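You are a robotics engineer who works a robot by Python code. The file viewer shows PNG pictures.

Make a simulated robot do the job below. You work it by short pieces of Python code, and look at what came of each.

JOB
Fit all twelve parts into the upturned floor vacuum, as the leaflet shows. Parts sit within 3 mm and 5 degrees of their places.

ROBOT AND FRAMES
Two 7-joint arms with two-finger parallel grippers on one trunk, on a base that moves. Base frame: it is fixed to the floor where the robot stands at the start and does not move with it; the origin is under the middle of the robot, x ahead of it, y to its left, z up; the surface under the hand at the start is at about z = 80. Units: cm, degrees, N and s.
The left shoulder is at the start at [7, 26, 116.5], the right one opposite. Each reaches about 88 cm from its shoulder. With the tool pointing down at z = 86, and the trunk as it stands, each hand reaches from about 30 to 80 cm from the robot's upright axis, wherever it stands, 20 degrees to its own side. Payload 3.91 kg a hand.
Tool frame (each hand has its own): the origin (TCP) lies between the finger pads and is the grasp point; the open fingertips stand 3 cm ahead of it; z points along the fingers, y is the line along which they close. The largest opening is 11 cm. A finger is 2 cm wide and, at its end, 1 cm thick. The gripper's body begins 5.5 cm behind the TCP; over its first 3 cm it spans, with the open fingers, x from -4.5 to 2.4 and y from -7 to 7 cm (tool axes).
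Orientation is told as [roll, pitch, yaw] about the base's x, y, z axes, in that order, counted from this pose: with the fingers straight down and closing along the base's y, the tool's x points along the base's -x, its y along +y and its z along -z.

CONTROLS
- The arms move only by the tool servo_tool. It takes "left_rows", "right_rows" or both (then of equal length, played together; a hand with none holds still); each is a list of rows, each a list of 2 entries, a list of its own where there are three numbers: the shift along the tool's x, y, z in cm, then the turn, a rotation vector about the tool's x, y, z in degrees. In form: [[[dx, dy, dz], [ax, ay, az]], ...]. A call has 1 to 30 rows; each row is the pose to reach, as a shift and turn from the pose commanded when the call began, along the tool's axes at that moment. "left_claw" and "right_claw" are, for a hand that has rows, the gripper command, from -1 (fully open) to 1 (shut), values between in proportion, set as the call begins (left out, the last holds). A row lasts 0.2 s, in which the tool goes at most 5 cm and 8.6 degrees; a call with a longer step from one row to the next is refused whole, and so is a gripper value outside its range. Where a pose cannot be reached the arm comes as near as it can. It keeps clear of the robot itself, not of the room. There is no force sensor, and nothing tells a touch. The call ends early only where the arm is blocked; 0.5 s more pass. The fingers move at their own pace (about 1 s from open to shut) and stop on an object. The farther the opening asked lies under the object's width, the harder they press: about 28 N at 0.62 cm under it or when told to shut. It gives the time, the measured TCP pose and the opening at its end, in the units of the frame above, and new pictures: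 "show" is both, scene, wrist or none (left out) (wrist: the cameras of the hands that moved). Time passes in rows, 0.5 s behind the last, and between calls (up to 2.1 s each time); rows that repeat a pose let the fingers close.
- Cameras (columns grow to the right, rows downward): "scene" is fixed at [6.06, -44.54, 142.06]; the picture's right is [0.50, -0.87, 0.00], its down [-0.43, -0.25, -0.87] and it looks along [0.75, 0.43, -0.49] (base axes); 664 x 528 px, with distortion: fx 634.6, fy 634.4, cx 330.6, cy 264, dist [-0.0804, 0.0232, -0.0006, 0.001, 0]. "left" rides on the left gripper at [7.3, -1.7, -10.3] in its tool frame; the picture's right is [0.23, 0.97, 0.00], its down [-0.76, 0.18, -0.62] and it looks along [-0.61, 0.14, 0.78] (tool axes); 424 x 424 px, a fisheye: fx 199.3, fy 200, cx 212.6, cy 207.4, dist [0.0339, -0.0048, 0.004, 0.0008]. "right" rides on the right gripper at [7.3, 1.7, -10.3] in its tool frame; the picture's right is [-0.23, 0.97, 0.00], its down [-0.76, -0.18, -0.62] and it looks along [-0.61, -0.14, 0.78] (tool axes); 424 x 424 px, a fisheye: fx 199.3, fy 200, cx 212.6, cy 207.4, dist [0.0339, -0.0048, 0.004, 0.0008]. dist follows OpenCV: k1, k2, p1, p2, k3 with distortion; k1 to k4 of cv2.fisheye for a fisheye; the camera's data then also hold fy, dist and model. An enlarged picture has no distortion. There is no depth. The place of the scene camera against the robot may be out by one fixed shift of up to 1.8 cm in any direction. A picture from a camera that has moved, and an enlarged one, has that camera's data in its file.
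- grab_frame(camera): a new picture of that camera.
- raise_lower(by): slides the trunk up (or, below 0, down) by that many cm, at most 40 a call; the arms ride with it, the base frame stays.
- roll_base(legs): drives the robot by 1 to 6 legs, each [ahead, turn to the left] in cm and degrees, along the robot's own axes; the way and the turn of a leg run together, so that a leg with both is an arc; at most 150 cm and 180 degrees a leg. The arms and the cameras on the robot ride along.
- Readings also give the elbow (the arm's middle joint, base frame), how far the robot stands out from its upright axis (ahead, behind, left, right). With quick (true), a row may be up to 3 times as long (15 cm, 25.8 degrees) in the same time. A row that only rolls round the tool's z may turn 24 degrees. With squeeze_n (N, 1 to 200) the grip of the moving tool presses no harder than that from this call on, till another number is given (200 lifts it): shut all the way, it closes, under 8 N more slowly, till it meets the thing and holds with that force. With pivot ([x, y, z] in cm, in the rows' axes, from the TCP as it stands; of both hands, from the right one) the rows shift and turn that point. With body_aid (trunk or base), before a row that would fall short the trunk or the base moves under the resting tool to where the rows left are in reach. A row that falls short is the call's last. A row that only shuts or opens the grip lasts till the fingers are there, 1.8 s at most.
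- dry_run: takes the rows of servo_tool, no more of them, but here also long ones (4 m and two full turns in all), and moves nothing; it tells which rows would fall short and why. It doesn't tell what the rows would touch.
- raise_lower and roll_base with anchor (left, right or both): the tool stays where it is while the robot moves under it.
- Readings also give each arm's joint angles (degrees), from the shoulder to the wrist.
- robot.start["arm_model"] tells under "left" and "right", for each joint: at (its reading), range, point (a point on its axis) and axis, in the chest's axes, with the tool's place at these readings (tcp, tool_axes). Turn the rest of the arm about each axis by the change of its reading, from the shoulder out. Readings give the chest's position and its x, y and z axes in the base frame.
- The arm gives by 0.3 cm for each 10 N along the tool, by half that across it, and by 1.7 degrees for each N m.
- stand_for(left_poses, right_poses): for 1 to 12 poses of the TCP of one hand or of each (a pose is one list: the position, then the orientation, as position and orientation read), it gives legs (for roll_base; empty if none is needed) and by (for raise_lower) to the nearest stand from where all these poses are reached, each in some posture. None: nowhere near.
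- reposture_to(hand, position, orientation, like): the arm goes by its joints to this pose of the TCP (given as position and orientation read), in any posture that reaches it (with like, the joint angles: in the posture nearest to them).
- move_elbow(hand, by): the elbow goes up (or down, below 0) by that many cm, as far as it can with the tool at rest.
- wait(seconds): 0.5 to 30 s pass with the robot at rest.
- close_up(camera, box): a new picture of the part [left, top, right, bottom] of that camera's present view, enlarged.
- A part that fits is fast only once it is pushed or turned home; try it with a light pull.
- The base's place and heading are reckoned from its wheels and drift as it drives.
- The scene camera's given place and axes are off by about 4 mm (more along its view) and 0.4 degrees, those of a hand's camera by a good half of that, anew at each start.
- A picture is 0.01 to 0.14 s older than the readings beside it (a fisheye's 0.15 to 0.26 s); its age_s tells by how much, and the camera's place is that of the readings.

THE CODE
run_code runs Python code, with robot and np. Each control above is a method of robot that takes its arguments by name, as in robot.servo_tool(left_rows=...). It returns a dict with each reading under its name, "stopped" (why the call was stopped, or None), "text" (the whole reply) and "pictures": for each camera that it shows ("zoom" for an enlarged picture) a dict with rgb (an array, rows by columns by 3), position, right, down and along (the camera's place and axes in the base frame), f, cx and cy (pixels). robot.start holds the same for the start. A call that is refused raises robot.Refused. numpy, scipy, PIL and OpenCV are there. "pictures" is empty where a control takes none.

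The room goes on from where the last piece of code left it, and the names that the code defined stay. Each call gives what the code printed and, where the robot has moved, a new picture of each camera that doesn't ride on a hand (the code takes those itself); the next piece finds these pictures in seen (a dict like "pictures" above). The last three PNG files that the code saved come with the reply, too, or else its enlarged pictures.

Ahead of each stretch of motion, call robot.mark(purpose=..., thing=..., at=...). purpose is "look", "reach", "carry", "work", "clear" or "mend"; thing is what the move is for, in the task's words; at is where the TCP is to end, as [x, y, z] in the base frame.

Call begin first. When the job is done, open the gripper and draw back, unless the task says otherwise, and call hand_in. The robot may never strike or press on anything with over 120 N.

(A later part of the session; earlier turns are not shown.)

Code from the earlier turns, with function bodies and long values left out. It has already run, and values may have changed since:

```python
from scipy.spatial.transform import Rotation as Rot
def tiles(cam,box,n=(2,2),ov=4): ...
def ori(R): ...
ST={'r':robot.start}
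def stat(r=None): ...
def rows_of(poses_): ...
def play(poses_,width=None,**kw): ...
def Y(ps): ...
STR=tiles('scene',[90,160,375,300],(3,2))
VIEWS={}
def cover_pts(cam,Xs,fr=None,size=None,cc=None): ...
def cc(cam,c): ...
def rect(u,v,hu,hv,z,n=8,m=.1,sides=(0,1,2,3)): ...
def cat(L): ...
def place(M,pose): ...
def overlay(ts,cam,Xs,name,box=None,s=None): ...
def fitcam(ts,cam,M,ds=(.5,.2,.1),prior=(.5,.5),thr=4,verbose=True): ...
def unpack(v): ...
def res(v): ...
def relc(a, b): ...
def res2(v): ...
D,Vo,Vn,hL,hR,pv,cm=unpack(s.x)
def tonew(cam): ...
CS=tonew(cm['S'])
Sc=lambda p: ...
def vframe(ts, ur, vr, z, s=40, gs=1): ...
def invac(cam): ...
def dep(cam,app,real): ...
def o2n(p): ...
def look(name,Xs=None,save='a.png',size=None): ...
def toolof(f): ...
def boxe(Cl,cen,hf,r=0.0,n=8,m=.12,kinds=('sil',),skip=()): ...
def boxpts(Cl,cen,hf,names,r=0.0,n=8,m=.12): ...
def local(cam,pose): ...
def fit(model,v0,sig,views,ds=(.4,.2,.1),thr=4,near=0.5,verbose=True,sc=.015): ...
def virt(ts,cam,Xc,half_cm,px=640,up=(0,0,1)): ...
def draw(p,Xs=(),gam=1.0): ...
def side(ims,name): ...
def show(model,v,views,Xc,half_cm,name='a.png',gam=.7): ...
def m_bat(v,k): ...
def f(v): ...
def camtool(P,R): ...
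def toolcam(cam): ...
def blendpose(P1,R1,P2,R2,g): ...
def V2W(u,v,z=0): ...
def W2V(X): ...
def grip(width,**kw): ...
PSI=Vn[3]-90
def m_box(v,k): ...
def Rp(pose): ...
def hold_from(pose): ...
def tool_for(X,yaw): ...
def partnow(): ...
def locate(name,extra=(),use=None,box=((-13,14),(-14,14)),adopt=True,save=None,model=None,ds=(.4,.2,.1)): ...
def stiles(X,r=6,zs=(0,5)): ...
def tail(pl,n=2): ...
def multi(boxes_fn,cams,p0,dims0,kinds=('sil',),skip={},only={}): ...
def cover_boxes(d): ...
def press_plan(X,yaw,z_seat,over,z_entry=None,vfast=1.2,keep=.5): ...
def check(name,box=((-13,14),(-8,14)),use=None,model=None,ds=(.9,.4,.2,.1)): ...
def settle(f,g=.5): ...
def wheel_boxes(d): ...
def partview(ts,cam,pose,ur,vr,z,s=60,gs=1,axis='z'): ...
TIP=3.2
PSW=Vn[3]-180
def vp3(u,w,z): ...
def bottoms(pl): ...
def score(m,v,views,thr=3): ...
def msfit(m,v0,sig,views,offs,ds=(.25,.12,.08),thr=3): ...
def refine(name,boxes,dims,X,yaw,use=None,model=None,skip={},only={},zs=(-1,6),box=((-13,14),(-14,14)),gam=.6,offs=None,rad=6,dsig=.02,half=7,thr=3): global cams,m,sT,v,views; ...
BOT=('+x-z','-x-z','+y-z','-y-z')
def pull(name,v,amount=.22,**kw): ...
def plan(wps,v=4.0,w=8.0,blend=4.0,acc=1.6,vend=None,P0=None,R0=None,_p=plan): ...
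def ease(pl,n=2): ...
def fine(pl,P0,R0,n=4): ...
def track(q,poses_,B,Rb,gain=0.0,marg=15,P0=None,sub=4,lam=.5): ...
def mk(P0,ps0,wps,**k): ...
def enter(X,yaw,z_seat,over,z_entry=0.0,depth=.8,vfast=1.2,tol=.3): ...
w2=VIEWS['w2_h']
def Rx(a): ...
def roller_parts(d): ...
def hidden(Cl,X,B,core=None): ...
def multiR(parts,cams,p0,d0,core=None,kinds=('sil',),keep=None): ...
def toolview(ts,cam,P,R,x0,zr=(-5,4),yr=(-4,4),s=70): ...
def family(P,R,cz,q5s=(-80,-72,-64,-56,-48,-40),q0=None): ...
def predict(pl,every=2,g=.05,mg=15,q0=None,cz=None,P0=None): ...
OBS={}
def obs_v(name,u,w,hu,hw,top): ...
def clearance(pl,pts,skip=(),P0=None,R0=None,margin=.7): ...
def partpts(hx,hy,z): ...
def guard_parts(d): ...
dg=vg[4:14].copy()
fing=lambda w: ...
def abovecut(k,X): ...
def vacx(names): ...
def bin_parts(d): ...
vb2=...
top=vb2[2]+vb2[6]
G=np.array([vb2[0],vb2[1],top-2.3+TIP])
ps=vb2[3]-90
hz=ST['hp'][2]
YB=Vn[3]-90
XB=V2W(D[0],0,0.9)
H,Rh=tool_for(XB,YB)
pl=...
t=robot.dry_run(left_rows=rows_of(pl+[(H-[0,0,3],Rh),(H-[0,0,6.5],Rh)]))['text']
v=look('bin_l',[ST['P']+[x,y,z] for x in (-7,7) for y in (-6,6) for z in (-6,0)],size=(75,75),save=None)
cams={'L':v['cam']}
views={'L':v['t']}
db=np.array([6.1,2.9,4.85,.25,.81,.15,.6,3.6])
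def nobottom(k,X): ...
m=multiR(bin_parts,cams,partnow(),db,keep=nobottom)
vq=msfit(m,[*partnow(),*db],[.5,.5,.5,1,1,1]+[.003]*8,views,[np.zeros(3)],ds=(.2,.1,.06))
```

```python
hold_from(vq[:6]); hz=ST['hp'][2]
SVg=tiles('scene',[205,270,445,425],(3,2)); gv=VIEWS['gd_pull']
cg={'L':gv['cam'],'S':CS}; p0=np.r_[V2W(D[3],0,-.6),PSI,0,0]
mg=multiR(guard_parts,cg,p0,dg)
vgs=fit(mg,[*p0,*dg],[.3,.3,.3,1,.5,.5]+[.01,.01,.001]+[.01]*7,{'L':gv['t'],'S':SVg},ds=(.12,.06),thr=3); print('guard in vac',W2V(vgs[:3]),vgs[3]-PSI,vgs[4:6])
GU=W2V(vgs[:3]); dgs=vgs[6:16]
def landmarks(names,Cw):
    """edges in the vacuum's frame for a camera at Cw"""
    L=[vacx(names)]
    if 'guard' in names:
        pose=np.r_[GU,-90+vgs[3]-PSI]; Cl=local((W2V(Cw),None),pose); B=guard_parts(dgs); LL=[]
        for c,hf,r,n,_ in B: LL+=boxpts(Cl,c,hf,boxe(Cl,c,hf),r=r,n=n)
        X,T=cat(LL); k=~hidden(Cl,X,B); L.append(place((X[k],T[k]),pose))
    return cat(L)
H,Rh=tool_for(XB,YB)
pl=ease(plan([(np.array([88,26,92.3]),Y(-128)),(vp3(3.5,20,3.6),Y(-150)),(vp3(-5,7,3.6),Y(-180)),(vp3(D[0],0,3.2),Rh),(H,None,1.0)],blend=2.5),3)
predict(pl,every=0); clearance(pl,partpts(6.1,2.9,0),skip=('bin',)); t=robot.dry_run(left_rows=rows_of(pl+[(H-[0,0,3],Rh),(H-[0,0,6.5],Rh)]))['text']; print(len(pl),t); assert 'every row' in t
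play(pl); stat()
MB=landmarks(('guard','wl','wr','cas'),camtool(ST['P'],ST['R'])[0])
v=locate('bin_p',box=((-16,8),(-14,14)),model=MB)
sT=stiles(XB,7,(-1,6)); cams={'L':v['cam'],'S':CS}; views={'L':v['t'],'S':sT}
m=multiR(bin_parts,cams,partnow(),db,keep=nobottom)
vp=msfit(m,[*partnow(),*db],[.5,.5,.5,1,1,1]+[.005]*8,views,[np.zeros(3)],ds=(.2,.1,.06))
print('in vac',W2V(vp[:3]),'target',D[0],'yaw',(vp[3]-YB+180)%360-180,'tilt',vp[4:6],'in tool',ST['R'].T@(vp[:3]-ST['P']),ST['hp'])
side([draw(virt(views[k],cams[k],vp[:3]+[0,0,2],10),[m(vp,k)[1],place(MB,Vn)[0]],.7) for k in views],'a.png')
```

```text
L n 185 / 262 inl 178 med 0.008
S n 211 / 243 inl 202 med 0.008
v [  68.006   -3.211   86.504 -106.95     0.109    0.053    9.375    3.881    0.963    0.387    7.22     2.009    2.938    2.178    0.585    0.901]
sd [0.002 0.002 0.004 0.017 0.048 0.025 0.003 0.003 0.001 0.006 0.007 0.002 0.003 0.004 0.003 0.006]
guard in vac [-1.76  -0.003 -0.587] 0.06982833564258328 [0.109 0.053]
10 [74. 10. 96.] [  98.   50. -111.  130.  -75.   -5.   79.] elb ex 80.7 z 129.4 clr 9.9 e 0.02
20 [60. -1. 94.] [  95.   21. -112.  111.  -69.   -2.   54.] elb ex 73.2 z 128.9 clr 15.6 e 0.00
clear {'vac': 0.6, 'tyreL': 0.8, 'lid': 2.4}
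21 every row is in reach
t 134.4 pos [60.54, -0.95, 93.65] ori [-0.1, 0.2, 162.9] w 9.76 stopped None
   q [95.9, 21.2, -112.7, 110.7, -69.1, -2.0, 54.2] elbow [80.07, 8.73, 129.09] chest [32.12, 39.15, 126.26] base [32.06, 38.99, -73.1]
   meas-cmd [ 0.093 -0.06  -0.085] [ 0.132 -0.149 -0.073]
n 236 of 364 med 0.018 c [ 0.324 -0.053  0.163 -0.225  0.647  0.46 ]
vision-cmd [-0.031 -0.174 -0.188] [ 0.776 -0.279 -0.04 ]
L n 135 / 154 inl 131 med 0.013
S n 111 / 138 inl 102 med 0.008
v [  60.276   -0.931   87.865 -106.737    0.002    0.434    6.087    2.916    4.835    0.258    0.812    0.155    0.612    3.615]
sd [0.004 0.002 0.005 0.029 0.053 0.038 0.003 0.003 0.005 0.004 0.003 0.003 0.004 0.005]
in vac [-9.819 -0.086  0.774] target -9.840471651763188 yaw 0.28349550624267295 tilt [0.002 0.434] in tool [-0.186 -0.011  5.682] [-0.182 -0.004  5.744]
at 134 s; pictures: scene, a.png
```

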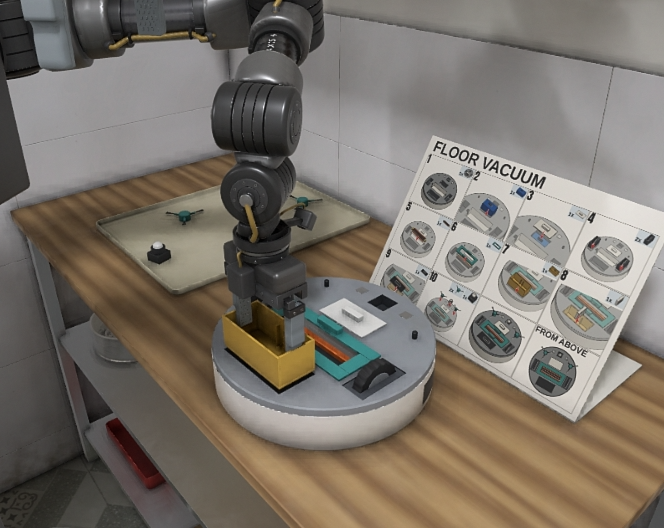

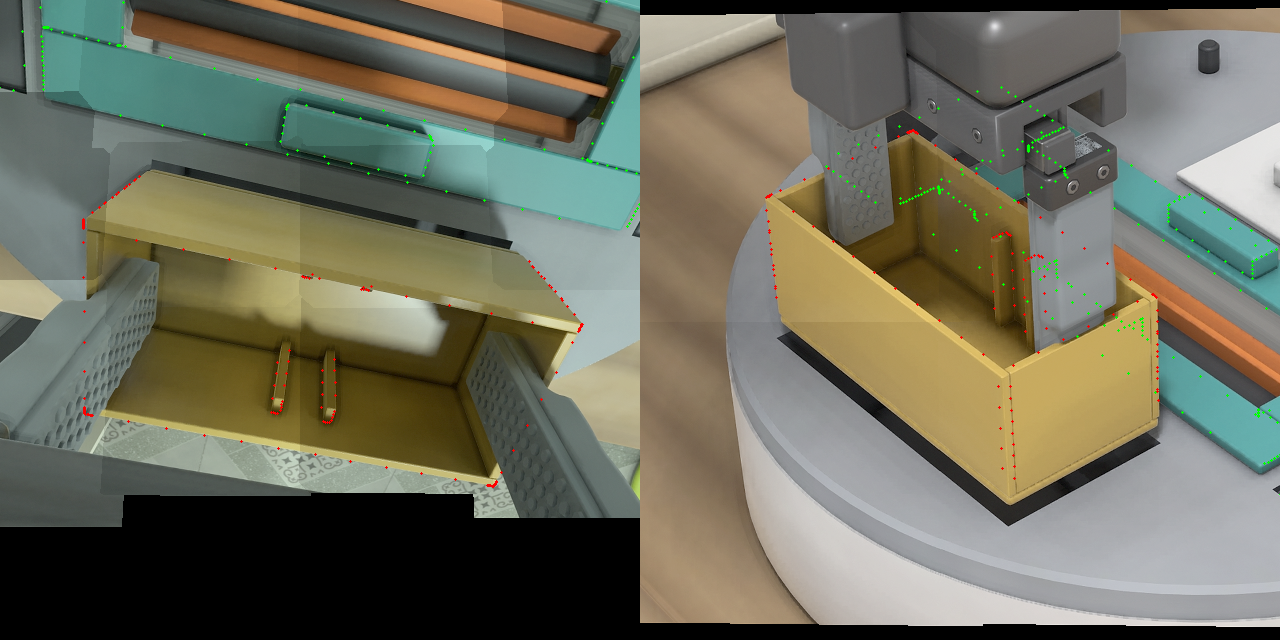

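```python
def joint(vw,sT,M,mk,pose0,dims,ds=(.15,.1,.06),offs=(np.zeros(3),),dsig=.004,thr=3,half=10,lift=2,gam=.7):
    """hand camera (by landmarks M) and the held part's pose, from the hand and scene pictures"""
    cam0=camtool(*vw['cmd']); cams_={'L':cam0,'S':CS}; mp=mk(cams_); Mw=place(M,Vn); nd=len(dims)
    def model(v,k):
        cam=cc(cam0,v[-6:]); cams_['L']=cam
        if k=='M': return (cam,)+Mw
        return mp(v[:-6],k)
    vs={'M':vw['t'],'L':vw['t'],'S':sT}; sig=[.5,.5,.5,1,1,1]+list(np.broadcast_to(dsig,nd))+[.2,.2,.2,.3,.3,.3]; best=None
    for o in offs:
        v0=np.r_[pose0,dims,cam0[1]@o,0,0,0]; v0[:3]+=o
        v1=fit(model,v0,sig,vs,ds=ds,thr=thr,verbose=False,near=1.0); s=score(model,v1,vs,thr)
        if best is None or s>best[0]: best=(s,v1)
    v1=fit(model,best[1],sig,vs,ds=ds[-1:],thr=thr)
    cam=cc(cam0,v1[-6:]); Pv,Rv=toolcam(cam); vw['cam']=cam; vw['tool']=(Pv,Rv); P,R=vw['cmd']
    print('vision-cmd',Pv-P,np.degrees(Rot.from_matrix(Rv@R.T).as_rotvec()))
    print('in vac',W2V(v1[:3]),'yaw-vac',(v1[3]-Vn[3]+45)%90-45,'tilt',v1[4:6],'in tool',Rv.T@(v1[:3]-Pv),'was',ST['hp'])
    Xc=v1[:3]+[0,0,lift]
    side([draw(virt(vw['t'],cam,Xc,half),[model(v1,'L')[1],Mw[0]],gam),draw(virt(sT,CS,Xc,half*.8),[model(v1,'S')[1]],gam)],'a.png')
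    return v1[:6],(Pv,Rv)
ST['P'],ST['R']=[x.copy() for x in v['cmd']]
MB=cat([landmarks(('guard','wl','wr','cas'),camtool(ST['P'],ST['R'])[0]),rect(D[0],0,D[1],D[2],0,12,sides=(0,))[0]])
pn=partnow()
vp,tl_=joint(v,sT,MB,lambda c:multiR(bin_parts,c,pn,db,keep=nobottom),pn,db,offs=[np.zeros(3),np.array([0,-.15,0]),np.array([0,0,-.15])])
```

```text
M n 330 / 376 inl 313 med 0.009
L n 146 / 154 inl 144 med 0.006
S n 112 / 138 inl 105 med 0.006
v [  60.245   -0.96    87.886 -107.029    0.123    0.078    6.104    2.921    4.848    0.271    0.817    0.152    0.604    3.602    0.161    0.017    0.073
   -0.205    0.12     0.126]
sd [0.004 0.003 0.005 0.025 0.05  0.035 0.003 0.002 0.004 0.003 0.003 0.003 0.004 0.004 0.009 0.01  0.007 0.039 0.022 0.018]
vision-cmd [-0.031 -0.132 -0.075] [ 0.158 -0.217  0.024]
in vac [-9.84  -0.123  0.795] yaw-vac -0.008727813719275446 tilt [0.123 0.078] in tool [-0.207  0.006  5.774] was [-0.182 -0.004  5.744]
at 134 s; pictures: a.png
```

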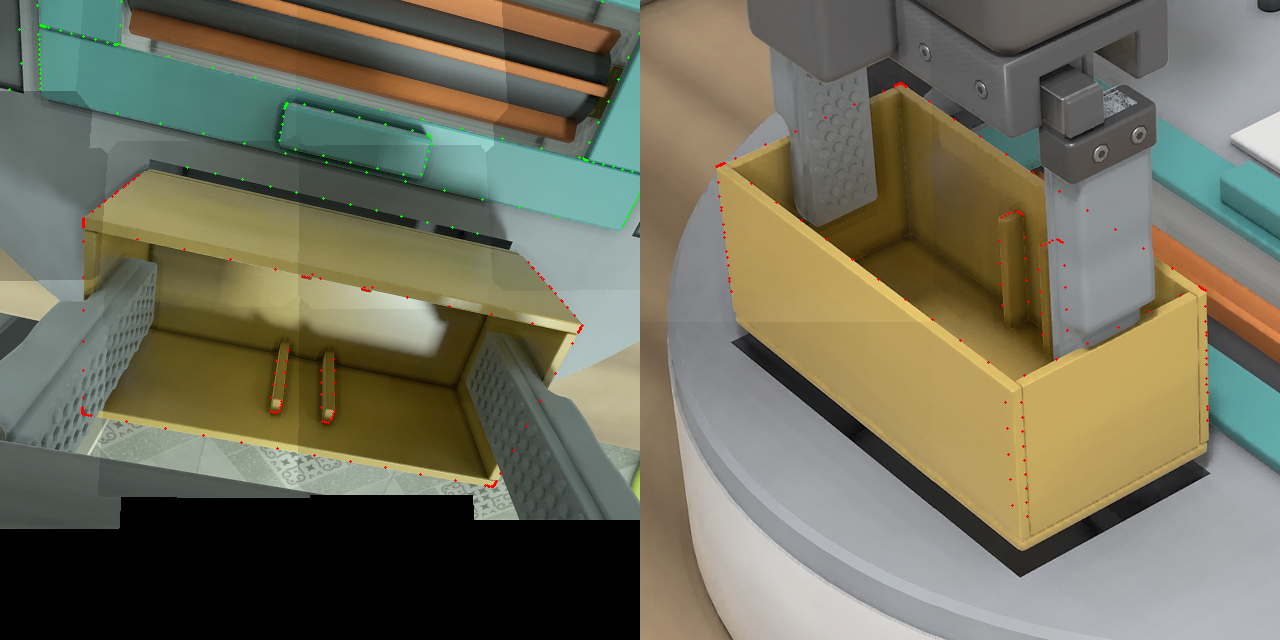

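```python
ST['P'],ST['R']=tl_; hold_from(vp)
robot.mark(purpose='work',thing='dust bin',at=V2W(D[0],0,-4.95+5.77).tolist())
ok=enter(XB,YB,-4.95,.6)
def check2(name,M,box=((-16,8),(-14,14)),dz=0.0,extra=()):
    """where the hand really is; starts from the reading's height"""
    P,R=ST['P'],ST['R']
    v=look(name,[V2W(u,w) for u in np.linspace(*box[0],4) for w in np.linspace(*box[1],4)]+list(extra),size=(75,75),save=None)
    z0=(ST['r']['left_position'][2]+toolof(v['fr'])[0][2])/2+.05; Mw=place(M,Vn); best=None
    for dz in (-.12,0,.12):
        cam0=camtool(np.r_[P[:2],z0+dz],R); mod=lambda c,k:(cc(cam0,c),)+Mw
        c=fit(mod,np.zeros(6),[.2,.2,.2,.3,.3,.3],{'M':v['t']},ds=(.15,.1,.06),thr=3,near=1.0,verbose=False); s=score(mod,c,{'M':v['t']})
        if best is None or s>best[0]: best=(s,cc(cam0,c))
    v['cam']=best[1]; Pv,Rv=v['tool']=toolcam(best[1])
    print('inliers',best[0],'of',len(Mw[0]),'vision-cmd',Pv-P,np.degrees(Rot.from_matrix(Rv@R.T).as_rotvec()))
    print('part by hand',W2V(Pv+Rv@ST['hp']),'cmd',W2V(partnow()[:3])); return v
MB=landmarks(('guard','wl','wr','cas'),camtool(ST['P'],ST['R'])[0])
v=check2('bin_in',MB)
sT1=stiles(XB,7,(-2,2))
side([draw(virt(v['t'],v['cam'],XB,9),[],gam=.7),draw(virt(sT1,CS,XB,8),[],gam=.7)],'b.png')
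```

```text
t 135.8 pos [60.49, -0.86, 92.03] ori [-0.1, 0.2, 162.9] w 9.76 stopped None
   q [94.0, 21.0, -113.3, 109.8, -68.3, -3.8, 53.4] elbow [79.65, 8.33, 127.6] chest [32.12, 39.15, 126.26] base [32.06, 38.99, -73.1]
   meas-cmd [ 0.024  0.039 -0.035] [ 0.013 -0.073 -0.106]
t 137.5 pos [60.58, -0.95, 87.85] ori [-0.1, 0.2, 163.0] w 9.76 stopped None
   q [89.9, 20.1, -116.1, 105.8, -65.0, -7.0, 50.4] elbow [79.33, 7.75, 124.59] chest [32.05, 39.08, 126.14] base [32.06, 38.99, -73.1]
   meas-cmd [ 0.114 -0.051  0.535] [ 0.013 -0.073 -0.006]
inliers 250 of 364 vision-cmd [-0.003 -0.009  0.65 ] [-0.049 -0.226 -0.026]
part by hand [-9.818 -0.008 -4.901] cmd [-9.84 -0.   -5.55]
at 138 s; pictures: scene, b.png
```

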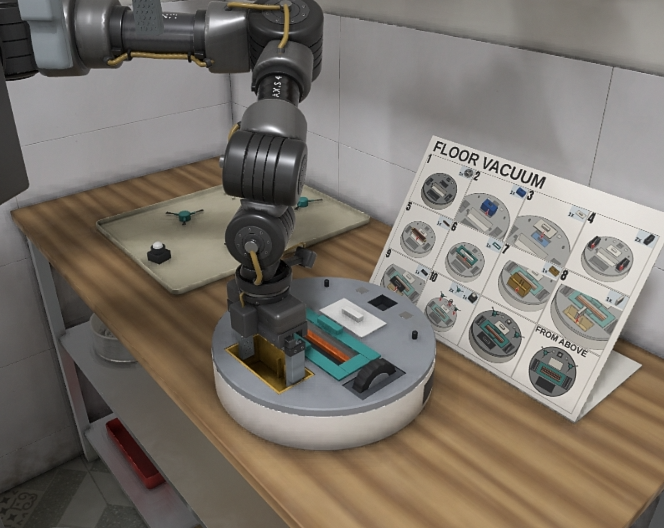

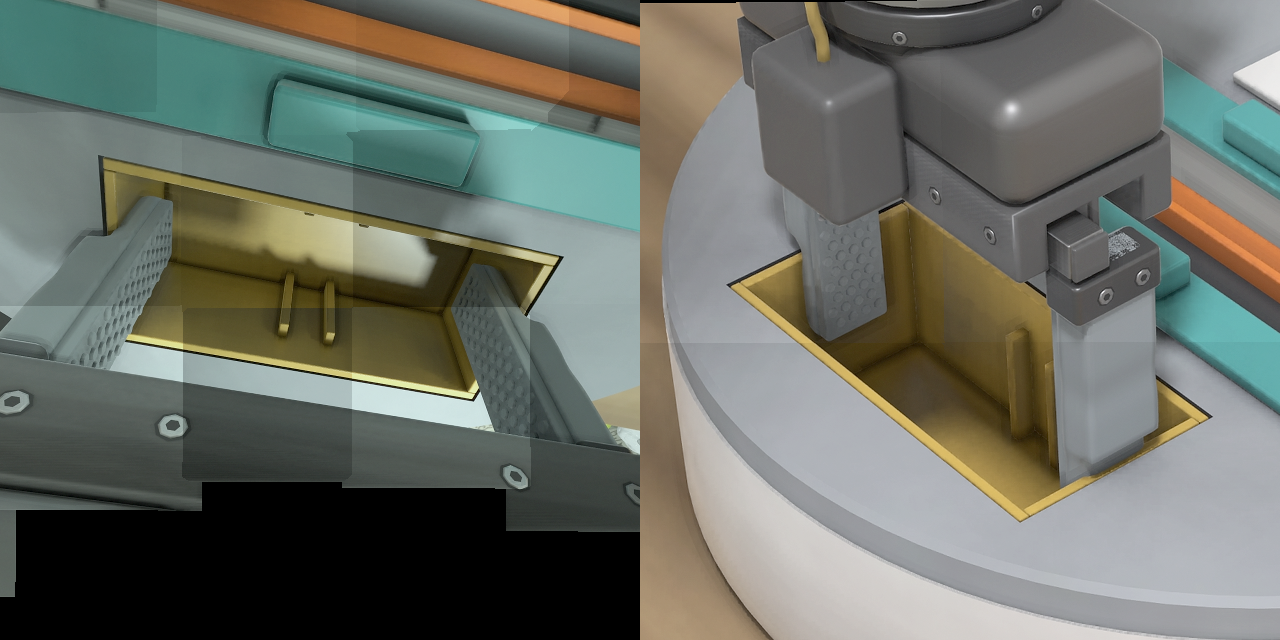

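```python
def pull2(name,v,M,amount=.22,**kw):
    give=v['tool'][0][2]-ST['P'][2]
    play(tail(plan([(ST['P']+[0,0,give+amount],None)],v=.6))); stat()
    return check2(name,M,**kw)
v=pull2('bin_pull',v,MB)
def fil_boxes(d): return [((0,0,d[2]/2),(d[0],d[1],d[2]/2),.08,10)]
rh=VIEWS['rol_h2']
cams={'L':w2['cam'],'S':CS}; views={'L':w2['t'],'S':STR}
p0=[119.2,41.0,80.25,-57.7]; df0=[2.6,.6,3.7]
m=multi(fil_boxes,cams,p0,df0)
vf=msfit(m,[*p0,*df0,0,0],[1,1,.1,4,.2,.2,.2,.3,.3],views,[np.array([a,b,0]) for a in(-.3,0,.3) for b in (-.3,0,.3)],ds=(.3,.15,.07))
show(m,vf,views,vf[:3]+[0,0,2],4,gam=1)
draw(virt(rh['t'],rh['cam'],vf[:3]+[0,0,2],4),gam=.8).save('b.png')
```

```text
t 138.4 pos [60.58, -0.95, 87.85] ori [-0.1, 0.2, 163.0] w 9.76 stopped None
   q [90.0, 20.1, -116.0, 106.2, -65.1, -7.1, 50.7] elbow [79.33, 7.75, 124.59] chest [32.04, 39.03, 126.2] base [32.06, 38.99, -73.1]
   meas-cmd [ 0.114 -0.051 -0.335] [ 0.013 -0.073 -0.006]
inliers 254 of 364 vision-cmd [-0.001 -0.01  -0.218] [-0.04  -0.215 -0.036]
part by hand [-9.816 -0.007 -4.899] cmd [-9.84 -0.   -4.68]
L n 60 / 60 inl 60 med 0.005
S n 56 / 60 inl 53 med 0.004
v [119.113  41.12   80.742 -57.37    2.505   0.563   3.75   -0.039  -0.352]
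sd [0.01  0.008 0.034 0.154 0.003 0.005 0.009 0.004 0.028]
at 138 s; pictures: scene, a.png, b.png
```

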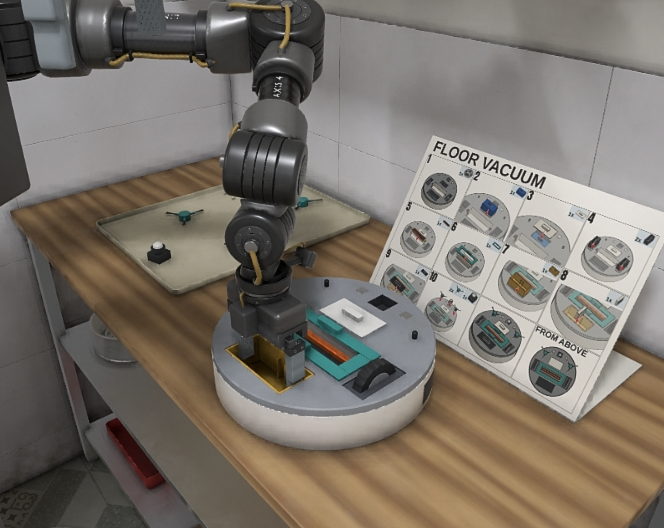

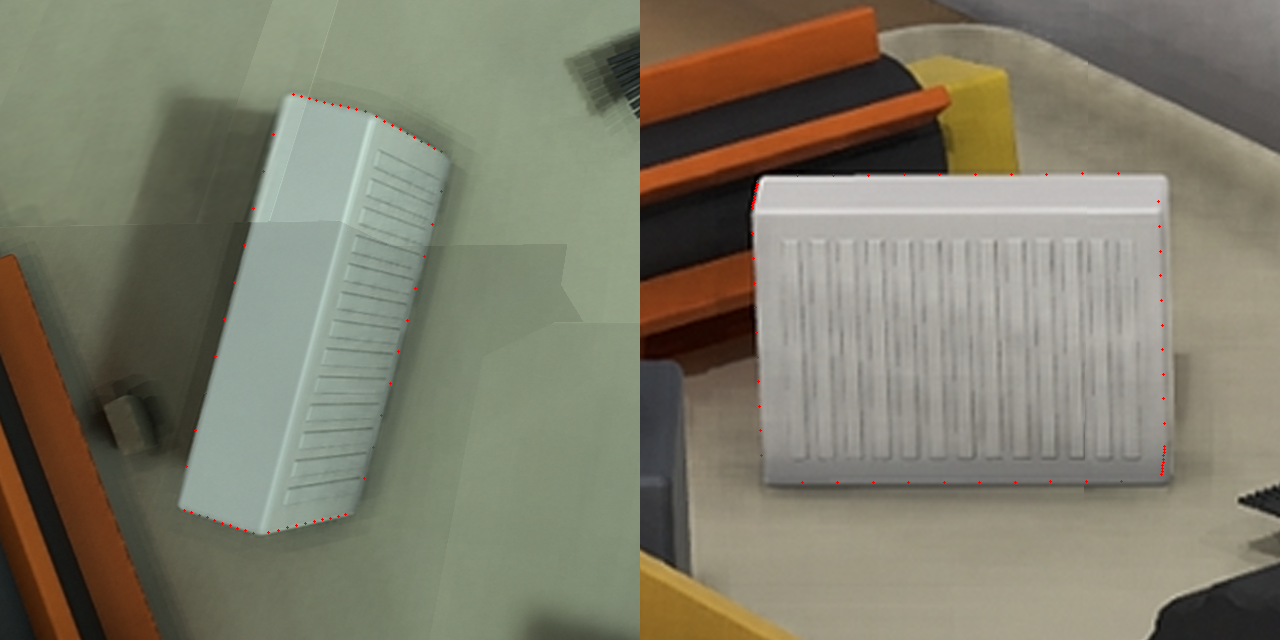

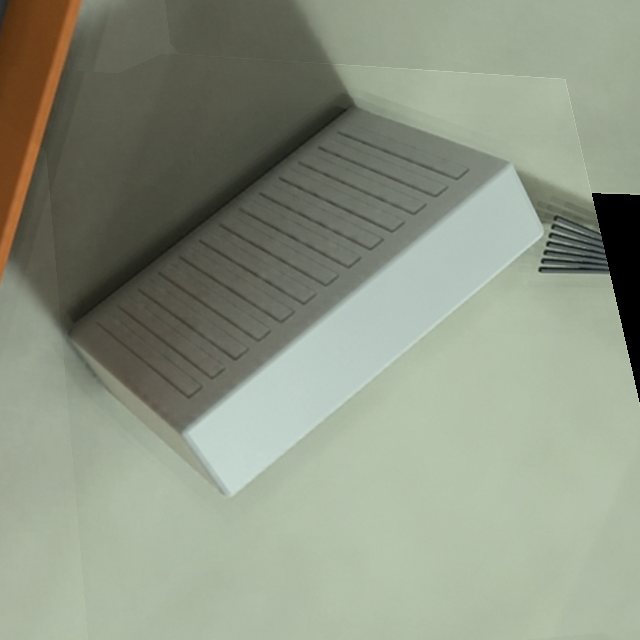

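```python
del OBS['bin']
obs_v('tab1',D[3]-2.95,0,.6,2.2,1.3); obs_v('tab2',D[3]+2.95,0,.6,2.2,1.3)
robot.mark(purpose='clear',thing='dust bin',at=(ST['P']+[0,0,5]).tolist())
grip(8.6); stat()
Hf=np.array([119.3,41.2,89.3]); Gf=np.array([119.3,41.2,86.1])
pl=ease(plan([(ST['P']+[0,0,4.4],None,2.5),(V2W(-2,7,7.2),Y(-172)),(np.array([86,15,92.3]),Y(-135)),(np.array([104,27,90.5]),Y(-95)),(Hf,Y(-57.4))],blend=4),3)
predict(pl+plan([(Gf,None)],P0=Hf,R0=Y(-57.4)),every=3); clearance(pl,np.vstack([fing(8.6),fing(5.6),fing(2.6)]),skip=('vac',)); t=robot.dry_run(left_rows=rows_of(pl+[(Gf,Y(-57.4))]))['text']; print(len(pl),t)
```

```text
t 139.0 pos [60.5, -0.91, 88.22] ori [0.0, 0.2, 163.0] w 8.67 stopped None
   q [90.2, 20.2, -115.8, 106.3, -65.2, -6.9, 50.7] elbow [79.83, 8.17, 124.77] chest [32.01, 39.08, 126.23] base [32.06, 38.99, -73.1]
   meas-cmd [ 0.034 -0.011  0.035] [-0.083 -0.044 -0.006]
0 [60. -1. 89.] [  91.   20. -115.  107.  -66.   -6.   51.] elb ex 72.9 z 125.8 clr 17.8 e 0.00
3 [66.  2. 94.] [  97.   31. -114.  116.  -69.   -4.   64.] elb ex 76.7 z 128.9 clr 12.9 e 0.01
6 [76.  8. 94.] [  98.   49. -117.  121.  -70.   -6.   75.] elb ex 80.5 z 128.6 clr 10.6 e 0.02
9 [86. 15. 92.] [  99.   67. -120.  119.  -70.   -7.   77.] elb ex 80.7 z 127.5 clr 11.5 e 0.02
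12 [95. 21. 91.] [ 101.   82. -121.  109.  -70.   -5.   74.] elb ex 78.1 z 126.2 clr 14.0 e 0.02
15 [105.  28.  90.] [ 101.   90. -121.   90.  -70.   -0.   71.] elb ex 75.8 z 125.2 clr 16.2 e 0.02
18 [114.  36.  90.] [  99.   91. -124.   66.  -67.   10.   70.] elb ex 75.3 z 124.8 clr 16.8 e 0.02
21 [119.  41.  89.] [  91.   85. -130.   46.  -60.   26.   73.] elb ex 77.0 z 124.3 clr 16.1 e 0.00
24 [119.  41.  89.] [  90.   85. -131.   44.  -59.   28.   73.] elb ex 77.1 z 124.3 clr 16.1 e 0.00
27 [119.  41.  86.] [  81.   82. -132.   45.  -48.   33.   81.] elb ex 77.5 z 123.0 clr 17.0 e 0.00
27 [119.  41.  86.] [  81.   82. -132.   45.  -48.   33.   81.] elb ex 77.5 z 123.0 clr 17.0 e 0.00
clear {'tyreL': 0.6, 'filter': 2.0, 'lid': 4.8, 'tab1': 1.5, 'tab2': 2.4}
25 every row is in reach
at 139 s; pictures: scene
```

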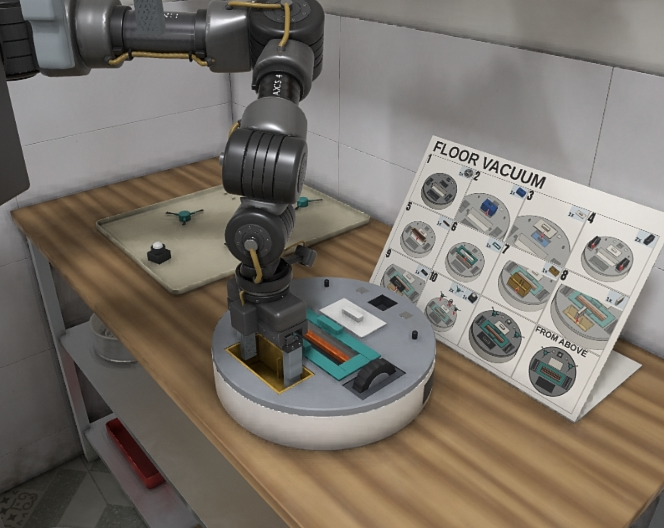

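```python
robot.mark(purpose='reach',thing='filter',at=Gf.tolist())
play(pl,width=2.8); stat()
v=look('fil_h',[(x,y,z) for x in (110,118,125) for y in (25,36,48) for z in (80.5,85)],size=(75,75)); print(len(v['t']))
settle(v['fr'],.5); v['cam']=camtool(ST['P'],ST['R'])
SF=cover_pts('scene',[(x,y,z) for x in (115,123) for y in (37,45) for z in (80,90)],cc=Sc)
cams={'L':v['cam'],'S':CS}; views={'L':v['t'],'S':SF}
p0=[119.3,41.2,80.27,-57.4]; df0=[2.57,.58,3.85]
m=multi(fil_boxes,cams,p0,df0)
vf=msfit(m,[*p0,*df0,0,0],[1,1,.15,4,.1,.1,.1,.3,.3],views,[np.array([a,b,0]) for a in(-.3,0,.3) for b in (-.3,0,.3)],ds=(.3,.15,.07))
show(m,vf,views,vf[:3]+[0,0,2],4,'b.png',gam=1)
```

```text
t 144.1 pos [119.5, 41.04, 89.04] ori [0.0, 0.0, -57.6] w 2.8 stopped None
   q [78.9, 83.9, -118.9, 42.3, -59.7, 27.4, 71.9] elbow [96.71, 44.99, 123.65] chest [32.06, 39.15, 126.68] base [32.06, 38.99, -73.1]
   meas-cmd [ 0.2  -0.16 -0.26] [ 0.   0.  -0.2]
16
est-cmd [ 0.069 -0.048 -0.255] [-0.023 -0.031 -0.174]
L n 60 / 60 inl 56 med 0.004
S n 60 / 60 inl 50 med 0.007
v [119.499  41.179  80.504 -57.513   2.537   0.585   3.745   0.128  -0.266]
sd [0.01  0.01  0.03  0.12  0.004 0.004 0.009 0.015 0.026]
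at 144 s; pictures: scene, a.png, b.png
```

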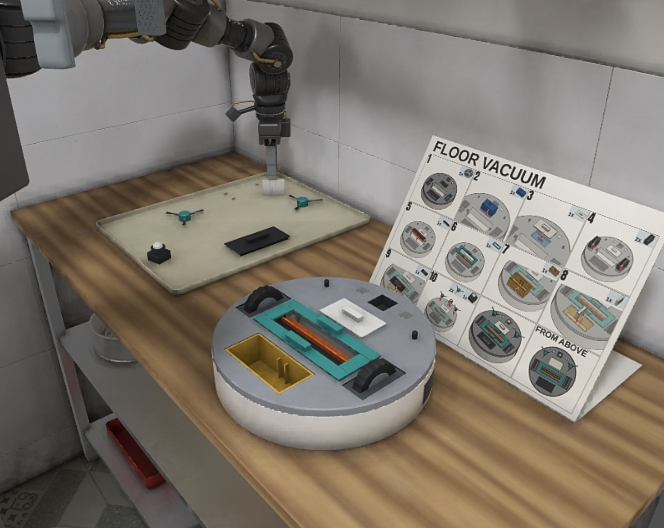

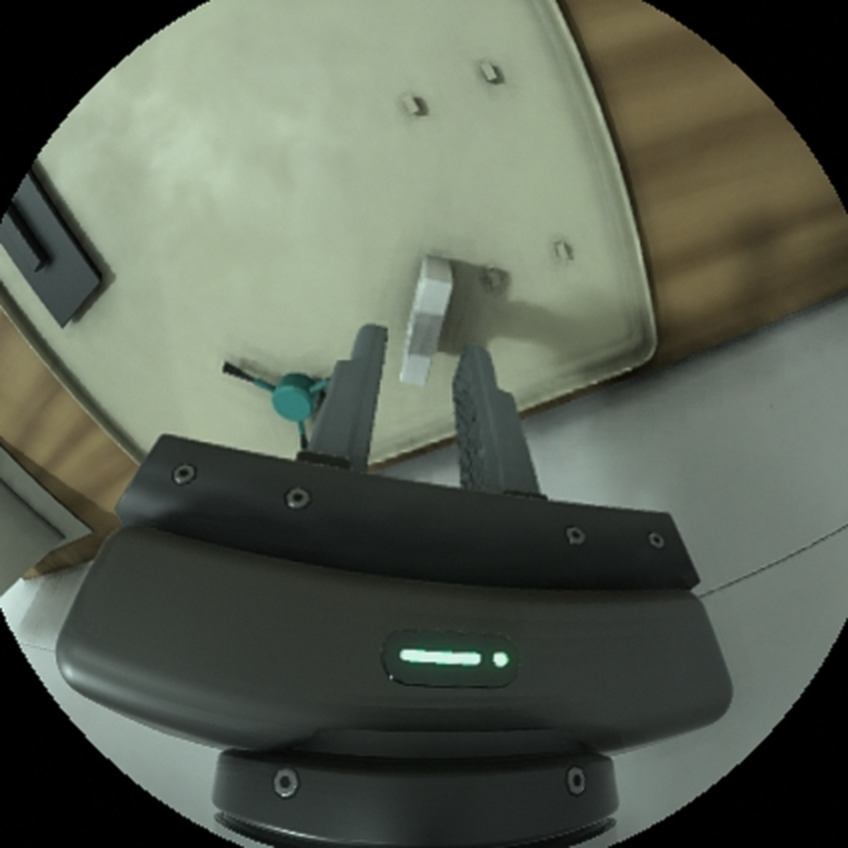

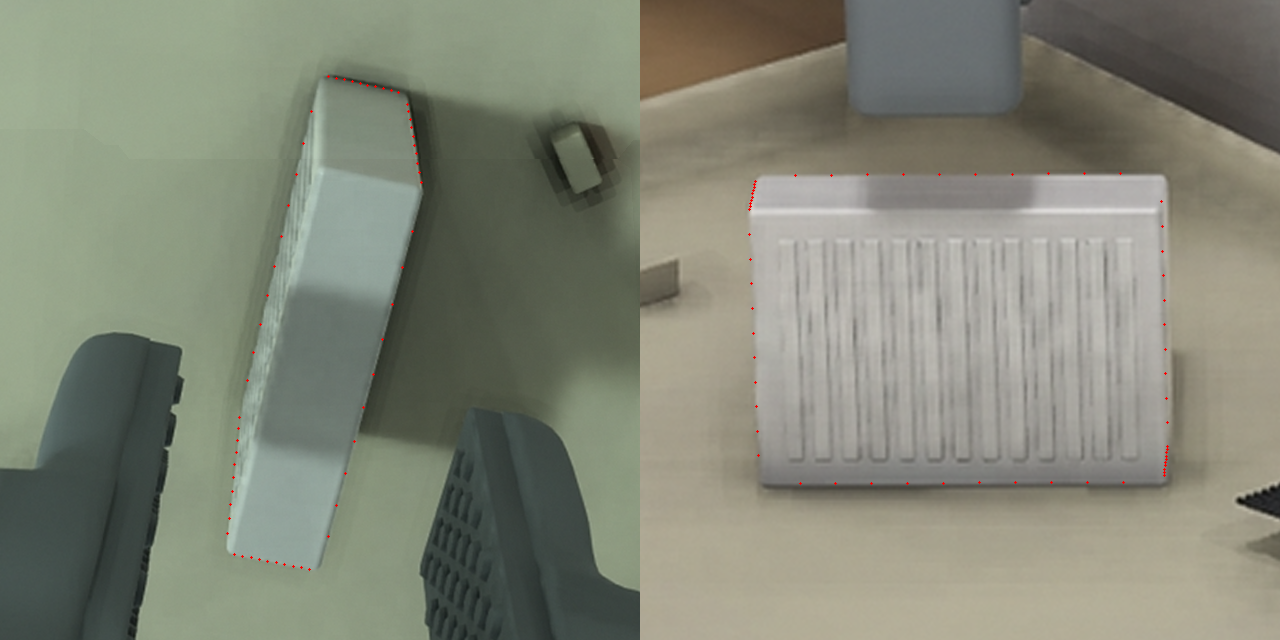

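```python
df=np.array([2.55,.59,3.77])
G=np.array([vf[0],vf[1],vf[2]+vf[6]-1.4+TIP]); ps=vf[3]
play(plan([(G,Y(ps))],v=1.5)); 
grip(0); stat()
hold_from(vf[:4]); hz=ST['hp'][2]; del OBS['filter']
XF=V2W(D[0],0,0.6); H,Rh=tool_for(XF,PSW); print(ori(Rh),hz)
pl=ease(plan([(G+[-.5,-.5,3.5],None,2.0),(np.array([103,27,90.5]),Y(-95)),(vp3(8,20,1.9),Y(-135)),(vp3(2.6,5,2.3),Y(-168)),(vp3(D[0],0,2.2),Rh),(H,None,1.0)],blend=4),3)
predict(pl,every=3); clearance(pl,partpts(2.6,.6,0)); t=robot.dry_run(left_rows=rows_of(pl+[(H-[0,0,3],Rh),(H-[0,0,6],Rh)]))['text']; print(len(pl),t)
```

```text
t 145.8 pos [119.59, 41.08, 86.0] ori [0.0, 0.0, -57.6] w 1.09 stopped None
   q [69.9, 81.5, -119.3, 41.4, -50.5, 32.3, 78.2] elbow [96.31, 43.64, 122.25] chest [32.05, 39.15, 126.68] base [32.06, 38.99, -73.1]
   meas-cmd [ 0.091 -0.099 -0.049] [ 0.     0.    -0.087]
[  0.     0.   162.98] 5.544676900204891
0 [119.  41.  87.] [  73.   83. -119.   42.  -54.   30.   76.] elb ex 77.5 z 123.1 clr 16.9 e 0.00
3 [113.  36.  90.] [  86.   91. -112.   70.  -66.    9.   72.] elb ex 75.2 z 125.4 clr 16.4 e 0.02
6 [104.  28.  91.] [  89.   90. -109.   93.  -69.   -1.   73.] elb ex 75.8 z 125.6 clr 15.9 e 0.01
9 [94. 21. 92.] [  91.   82. -108.  110.  -74.   -6.   78.] elb ex 78.1 z 125.8 clr 14.3 e 0.02
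12 [85. 14. 94.] [  93.   67. -108.  120.  -76.   -6.   83.] elb ex 80.8 z 126.7 clr 12.2 e 0.01
15 [77.  5. 95.] [  95.   49. -109.  114.  -75.   -4.   72.] elb ex 80.6 z 127.8 clr 11.3 e 0.01
18 [68. -0. 95.] [  95.   33. -110.  110.  -73.   -2.   60.] elb ex 77.3 z 128.7 clr 12.6 e 0.01
21 [60. -1. 94.] [  95.   22. -111.  111.  -71.   -2.   54.] elb ex 73.3 z 128.5 clr 15.7 e 0.00
24 [60. -1. 93.] [  94.   21. -112.  110.  -70.   -3.   54.] elb ex 73.2 z 128.1 clr 16.0 e 0.00
25 [60. -1. 93.] [  94.   21. -112.  110.  -70.   -3.   54.] elb ex 73.2 z 128.2 clr 16.0 e 0.00
clear {'vac': 0.3, 'lid': 2.7, 'tab1': 0.9}
26 every row is in reach
at 146 s; pictures: scene
```

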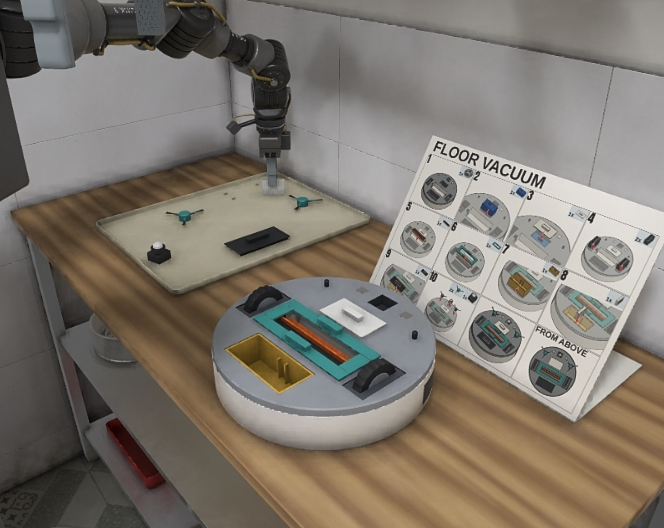

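```python
SVb=tiles('scene',[205,330,330,405],(2,1)); bv=VIEWS['bin_pull']
p0=np.r_[V2W(D[0],0,-4.9),YB,0,0]
def toponly(k,X): return X[:,2]>3.0
db=np.array([6.1,2.915,4.85,.26,.815,.152,.6,3.6])
mb=multiR(bin_parts,{'L':bv['cam'],'S':CS},p0,db,keep=toponly,kinds=('sil','in'))
vbs=fit(mb,[*p0,*db],[.3,.3,.3,1,.3,.3]+[.005]*8,{'L':bv['t'],'S':SVb},ds=(.06,.05),thr=3); BIN=W2V(vbs[:3]); print('bin in vac',BIN,vbs[3]-YB,vbs[4:6])
robot.mark(purpose='carry',thing='filter',at=(H-[0,0,5.25]).tolist())
play(pl); stat()
def binmarks(Cw):
    pose=np.r_[BIN,-90+vbs[3]-YB]; Cl=local((W2V(Cw),None),pose); B=bin_parts(db); LL=[]
    for c,hf,r,n,_ in B[4:]: LL+=boxpts(Cl,c,hf,boxe(Cl,c,hf),r=r,n=n)
    X,T=cat(LL); k=~hidden(Cl,X,B)&(X[:,2]>2)
    return cat([place((X[k],T[k]),pose),place(cat(rect(0,0,db[0]-db[3],db[1]-db[3],db[2],12)),pose)])
Cw=camtool(ST['P'],ST['R'])[0]; MB=cat([landmarks(('guard','wl','wr','cas'),Cw),binmarks(Cw)])
v=look('fil_p',[V2W(u,w) for u in np.linspace(-16,8,4) for w in np.linspace(-14,14,4)],size=(75,75),save=None)
sT=stiles(XF,5,(-2,6)); pn=partnow()
vp,tl_=joint(v,sT,MB,lambda c:multi(fil_boxes,c,pn,df),pn,df,offs=[np.zeros(3),np.array([0,-.15,0]),np.array([0,.15,0]),np.array([0,0,-.15]),np.array([0,0,.15])],dsig=.02,half=7)
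```

```text
L n 154 / 188 inl 153 med 0.008
S n 160 / 190 inl 135 med 0.017
v [  60.301   -0.851   82.214 -107.037    0.201    0.08     6.109    2.921    4.834    0.278    0.818    0.15     0.597    3.616]
sd [0.004 0.003 0.005 0.024 0.044 0.028 0.002 0.002 0.004 0.003 0.003 0.003 0.004 0.004]
bin in vac [-9.818 -0.002 -4.877] -0.016852819079105075 [0.201 0.08 ]
t 151.1 pos [60.33, -0.93, 93.45] ori [0.3, -0.1, 162.9] w 1.09 stopped None
   q [95.7, 21.2, -113.3, 110.6, -68.0, -2.4, 53.8] elbow [80.04, 8.26, 128.64] chest [31.99, 39.12, 126.57] base [32.06, 38.99, -73.1]
   meas-cmd [ 0.049 -0.088  0.214] [-0.257  0.184 -0.079]
M n 372 / 450 inl 358 med 0.009
L n 52 / 60 inl 49 med 0.004
S n 52 / 60 inl 52 med 0.002
v [ 60.097  -0.968  87.65  162.934   0.014   0.187   2.57    0.596   3.777   0.164   0.05   -0.222   0.178  -0.073  -0.287]
sd [0.006 0.005 0.007 0.116 0.142 0.179 0.003 0.004 0.01  0.01  0.011 0.008 0.043 0.023 0.019]
vision-cmd [ 0.054 -0.187  0.228] [-0.223  0.194 -0.179]
in vac [-9.979 -0.174  0.559] yaw-vac -0.04581300072192107 tilt [0.014 0.187] in tool [-0.233 -0.015  5.814] was [0.    0.    5.545]
at 151 s; pictures: scene, a.png
```

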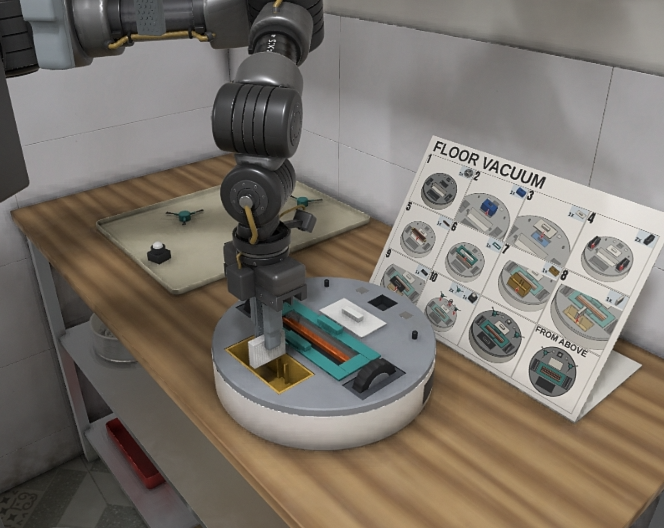

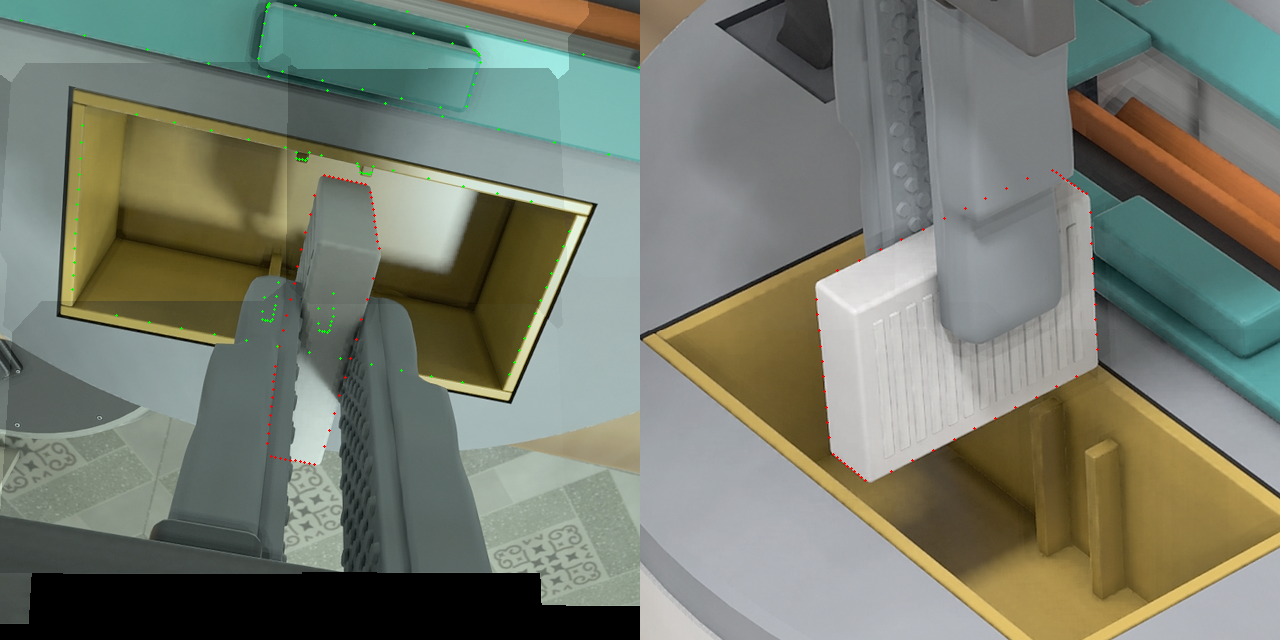

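```python
ST['P'],ST['R']=tl_; hold_from(vp); df=np.array([2.57,.596,3.777])
XF=V2W(BIN[0],BIN[1],0.15)
play(tail(plan([tool_for(XF,PSW)],v=.3,acc=.3))); stat()
def rejoint(name,M,mk,dims,X,box=((-16,8),(-14,14)),offs=None,**kw):
    global v,sT,vp,tl_
    v=look(name,[V2W(u,w) for u in np.linspace(*box[0],4) for w in np.linspace(*box[1],4)],size=(75,75),save=None)
    sT=stiles(X,5,(-2,6)); pn=partnow()
    vp,tl_=joint(v,sT,M,lambda c:mk(c,pn),pn,dims,offs=offs or [np.zeros(3)],**kw)
rejoint('fil_p2',MB,lambda c,pn:multi(fil_boxes,c,pn,df),df,XF,half=6,ds=(.1,.06))
```

```text
t 152.0 pos [60.61, -0.75, 92.95] ori [0.3, -0.1, 162.9] w 1.09 stopped None
   q [95.2, 21.5, -113.6, 110.8, -67.8, -3.0, 53.6] elbow [80.08, 8.58, 128.68] chest [32.02, 39.14, 126.57] base [32.06, 38.99, -73.1]
   meas-cmd [ 0.053  0.169 -0.103] [-0.103 -0.185  0.054]
M n 372 / 450 inl 341 med 0.010
L n 52 / 60 inl 50 med 0.004
S n 52 / 60 inl 52 med 0.003
v [ 60.28   -0.74   87.275 163.071  -0.025   0.05    2.568   0.597   3.777  -0.099   0.103   0.014  -0.197   0.072  -0.013]
sd [0.006 0.005 0.005 0.093 0.126 0.175 0.002 0.003 0.004 0.01  0.012 0.008 0.046 0.025 0.019]
vision-cmd [-0.045  0.118  0.027] [ 0.034 -0.2   -0.056]
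in vac [-9.871  0.098  0.184] yaw-vac 0.09118802336649878 tilt [-0.025  0.05 ] in tool [-0.226 -0.006  5.806] was [-0.233 -0.015  5.814]
at 152 s; pictures: scene, a.png
```

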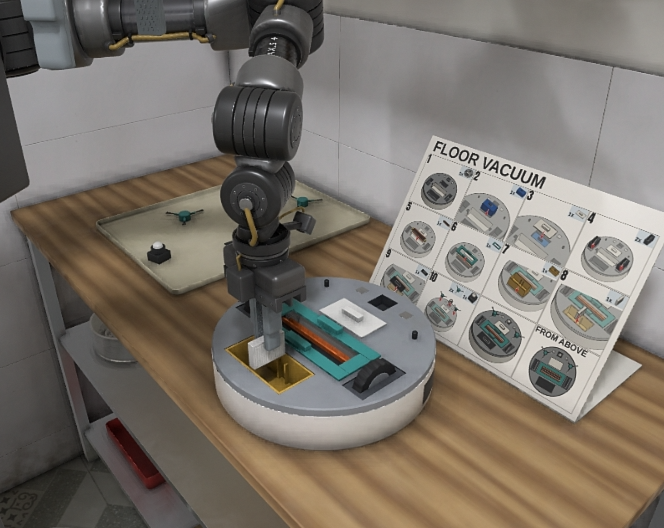

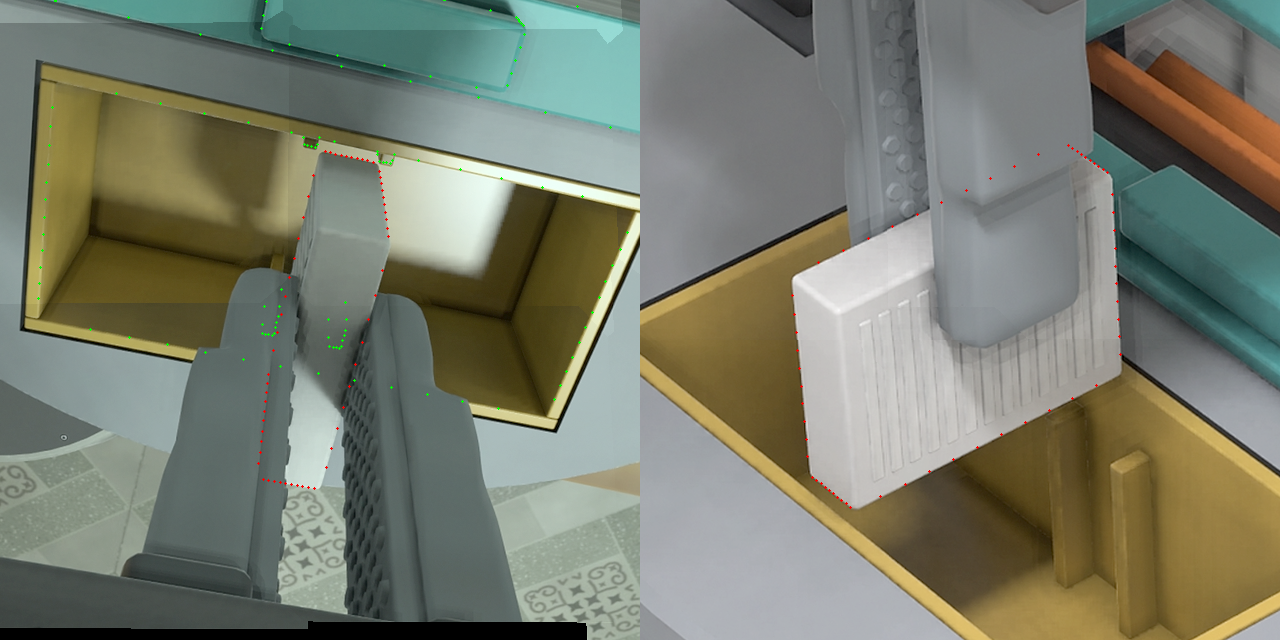

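```python
ST['P'],ST['R']=tl_; hold_from(vp)
X1=V2W(BIN[0],BIN[1]+.02,0.05); X2=V2W(BIN[0],BIN[1]+.02,-.95)
a=X1-ST['R']@ST['hp']; b=X2-ST['R']@ST['hp']
play(tail(plan([(a,None,.15),(b,None,.4)],blend=.02))); stat()
rejoint('fil_p3',MB,lambda c,pn:multi(fil_boxes,c,pn,df,skip={('L',0):BOT,('S',0):BOT}),df,XF,half=6,ds=(.1,.06))
```

```text
t 153.3 pos [60.61, -0.77, 91.88] ori [0.3, -0.1, 162.9] w 1.09 stopped None
   q [93.9, 21.2, -114.0, 109.6, -67.2, -4.0, 52.8] elbow [80.17, 8.31, 127.77] chest [32.01, 39.14, 126.57] base [32.06, 38.99, -73.1]
   meas-cmd [ 0.072  0.122 -0.066] [-0.137  0.015  0.11 ]
M n 370 / 450 inl 346 med 0.010
L n 36 / 40 inl 35 med 0.007
S n 31 / 40 inl 31 med 0.006
v [ 60.266  -0.843  86.17  162.978  -0.339   0.228   2.569   0.594   3.777   0.032   0.076   0.038  -0.059   0.018   0.006]
sd [0.011 0.007 0.008 0.116 0.175 0.248 0.003 0.003 0.004 0.009 0.01  0.007 0.044 0.024 0.02 ]
vision-cmd [-0.074 -0.023  0.01 ] [ 0.013 -0.06  -0.006]
in vac [-9.854 -0.005 -0.921] yaw-vac -0.0020221270025615468 tilt [-0.339  0.228] in tool [-0.203 -0.025  5.786] was [-0.226 -0.006  5.806]
at 153 s; pictures: scene, a.png
```

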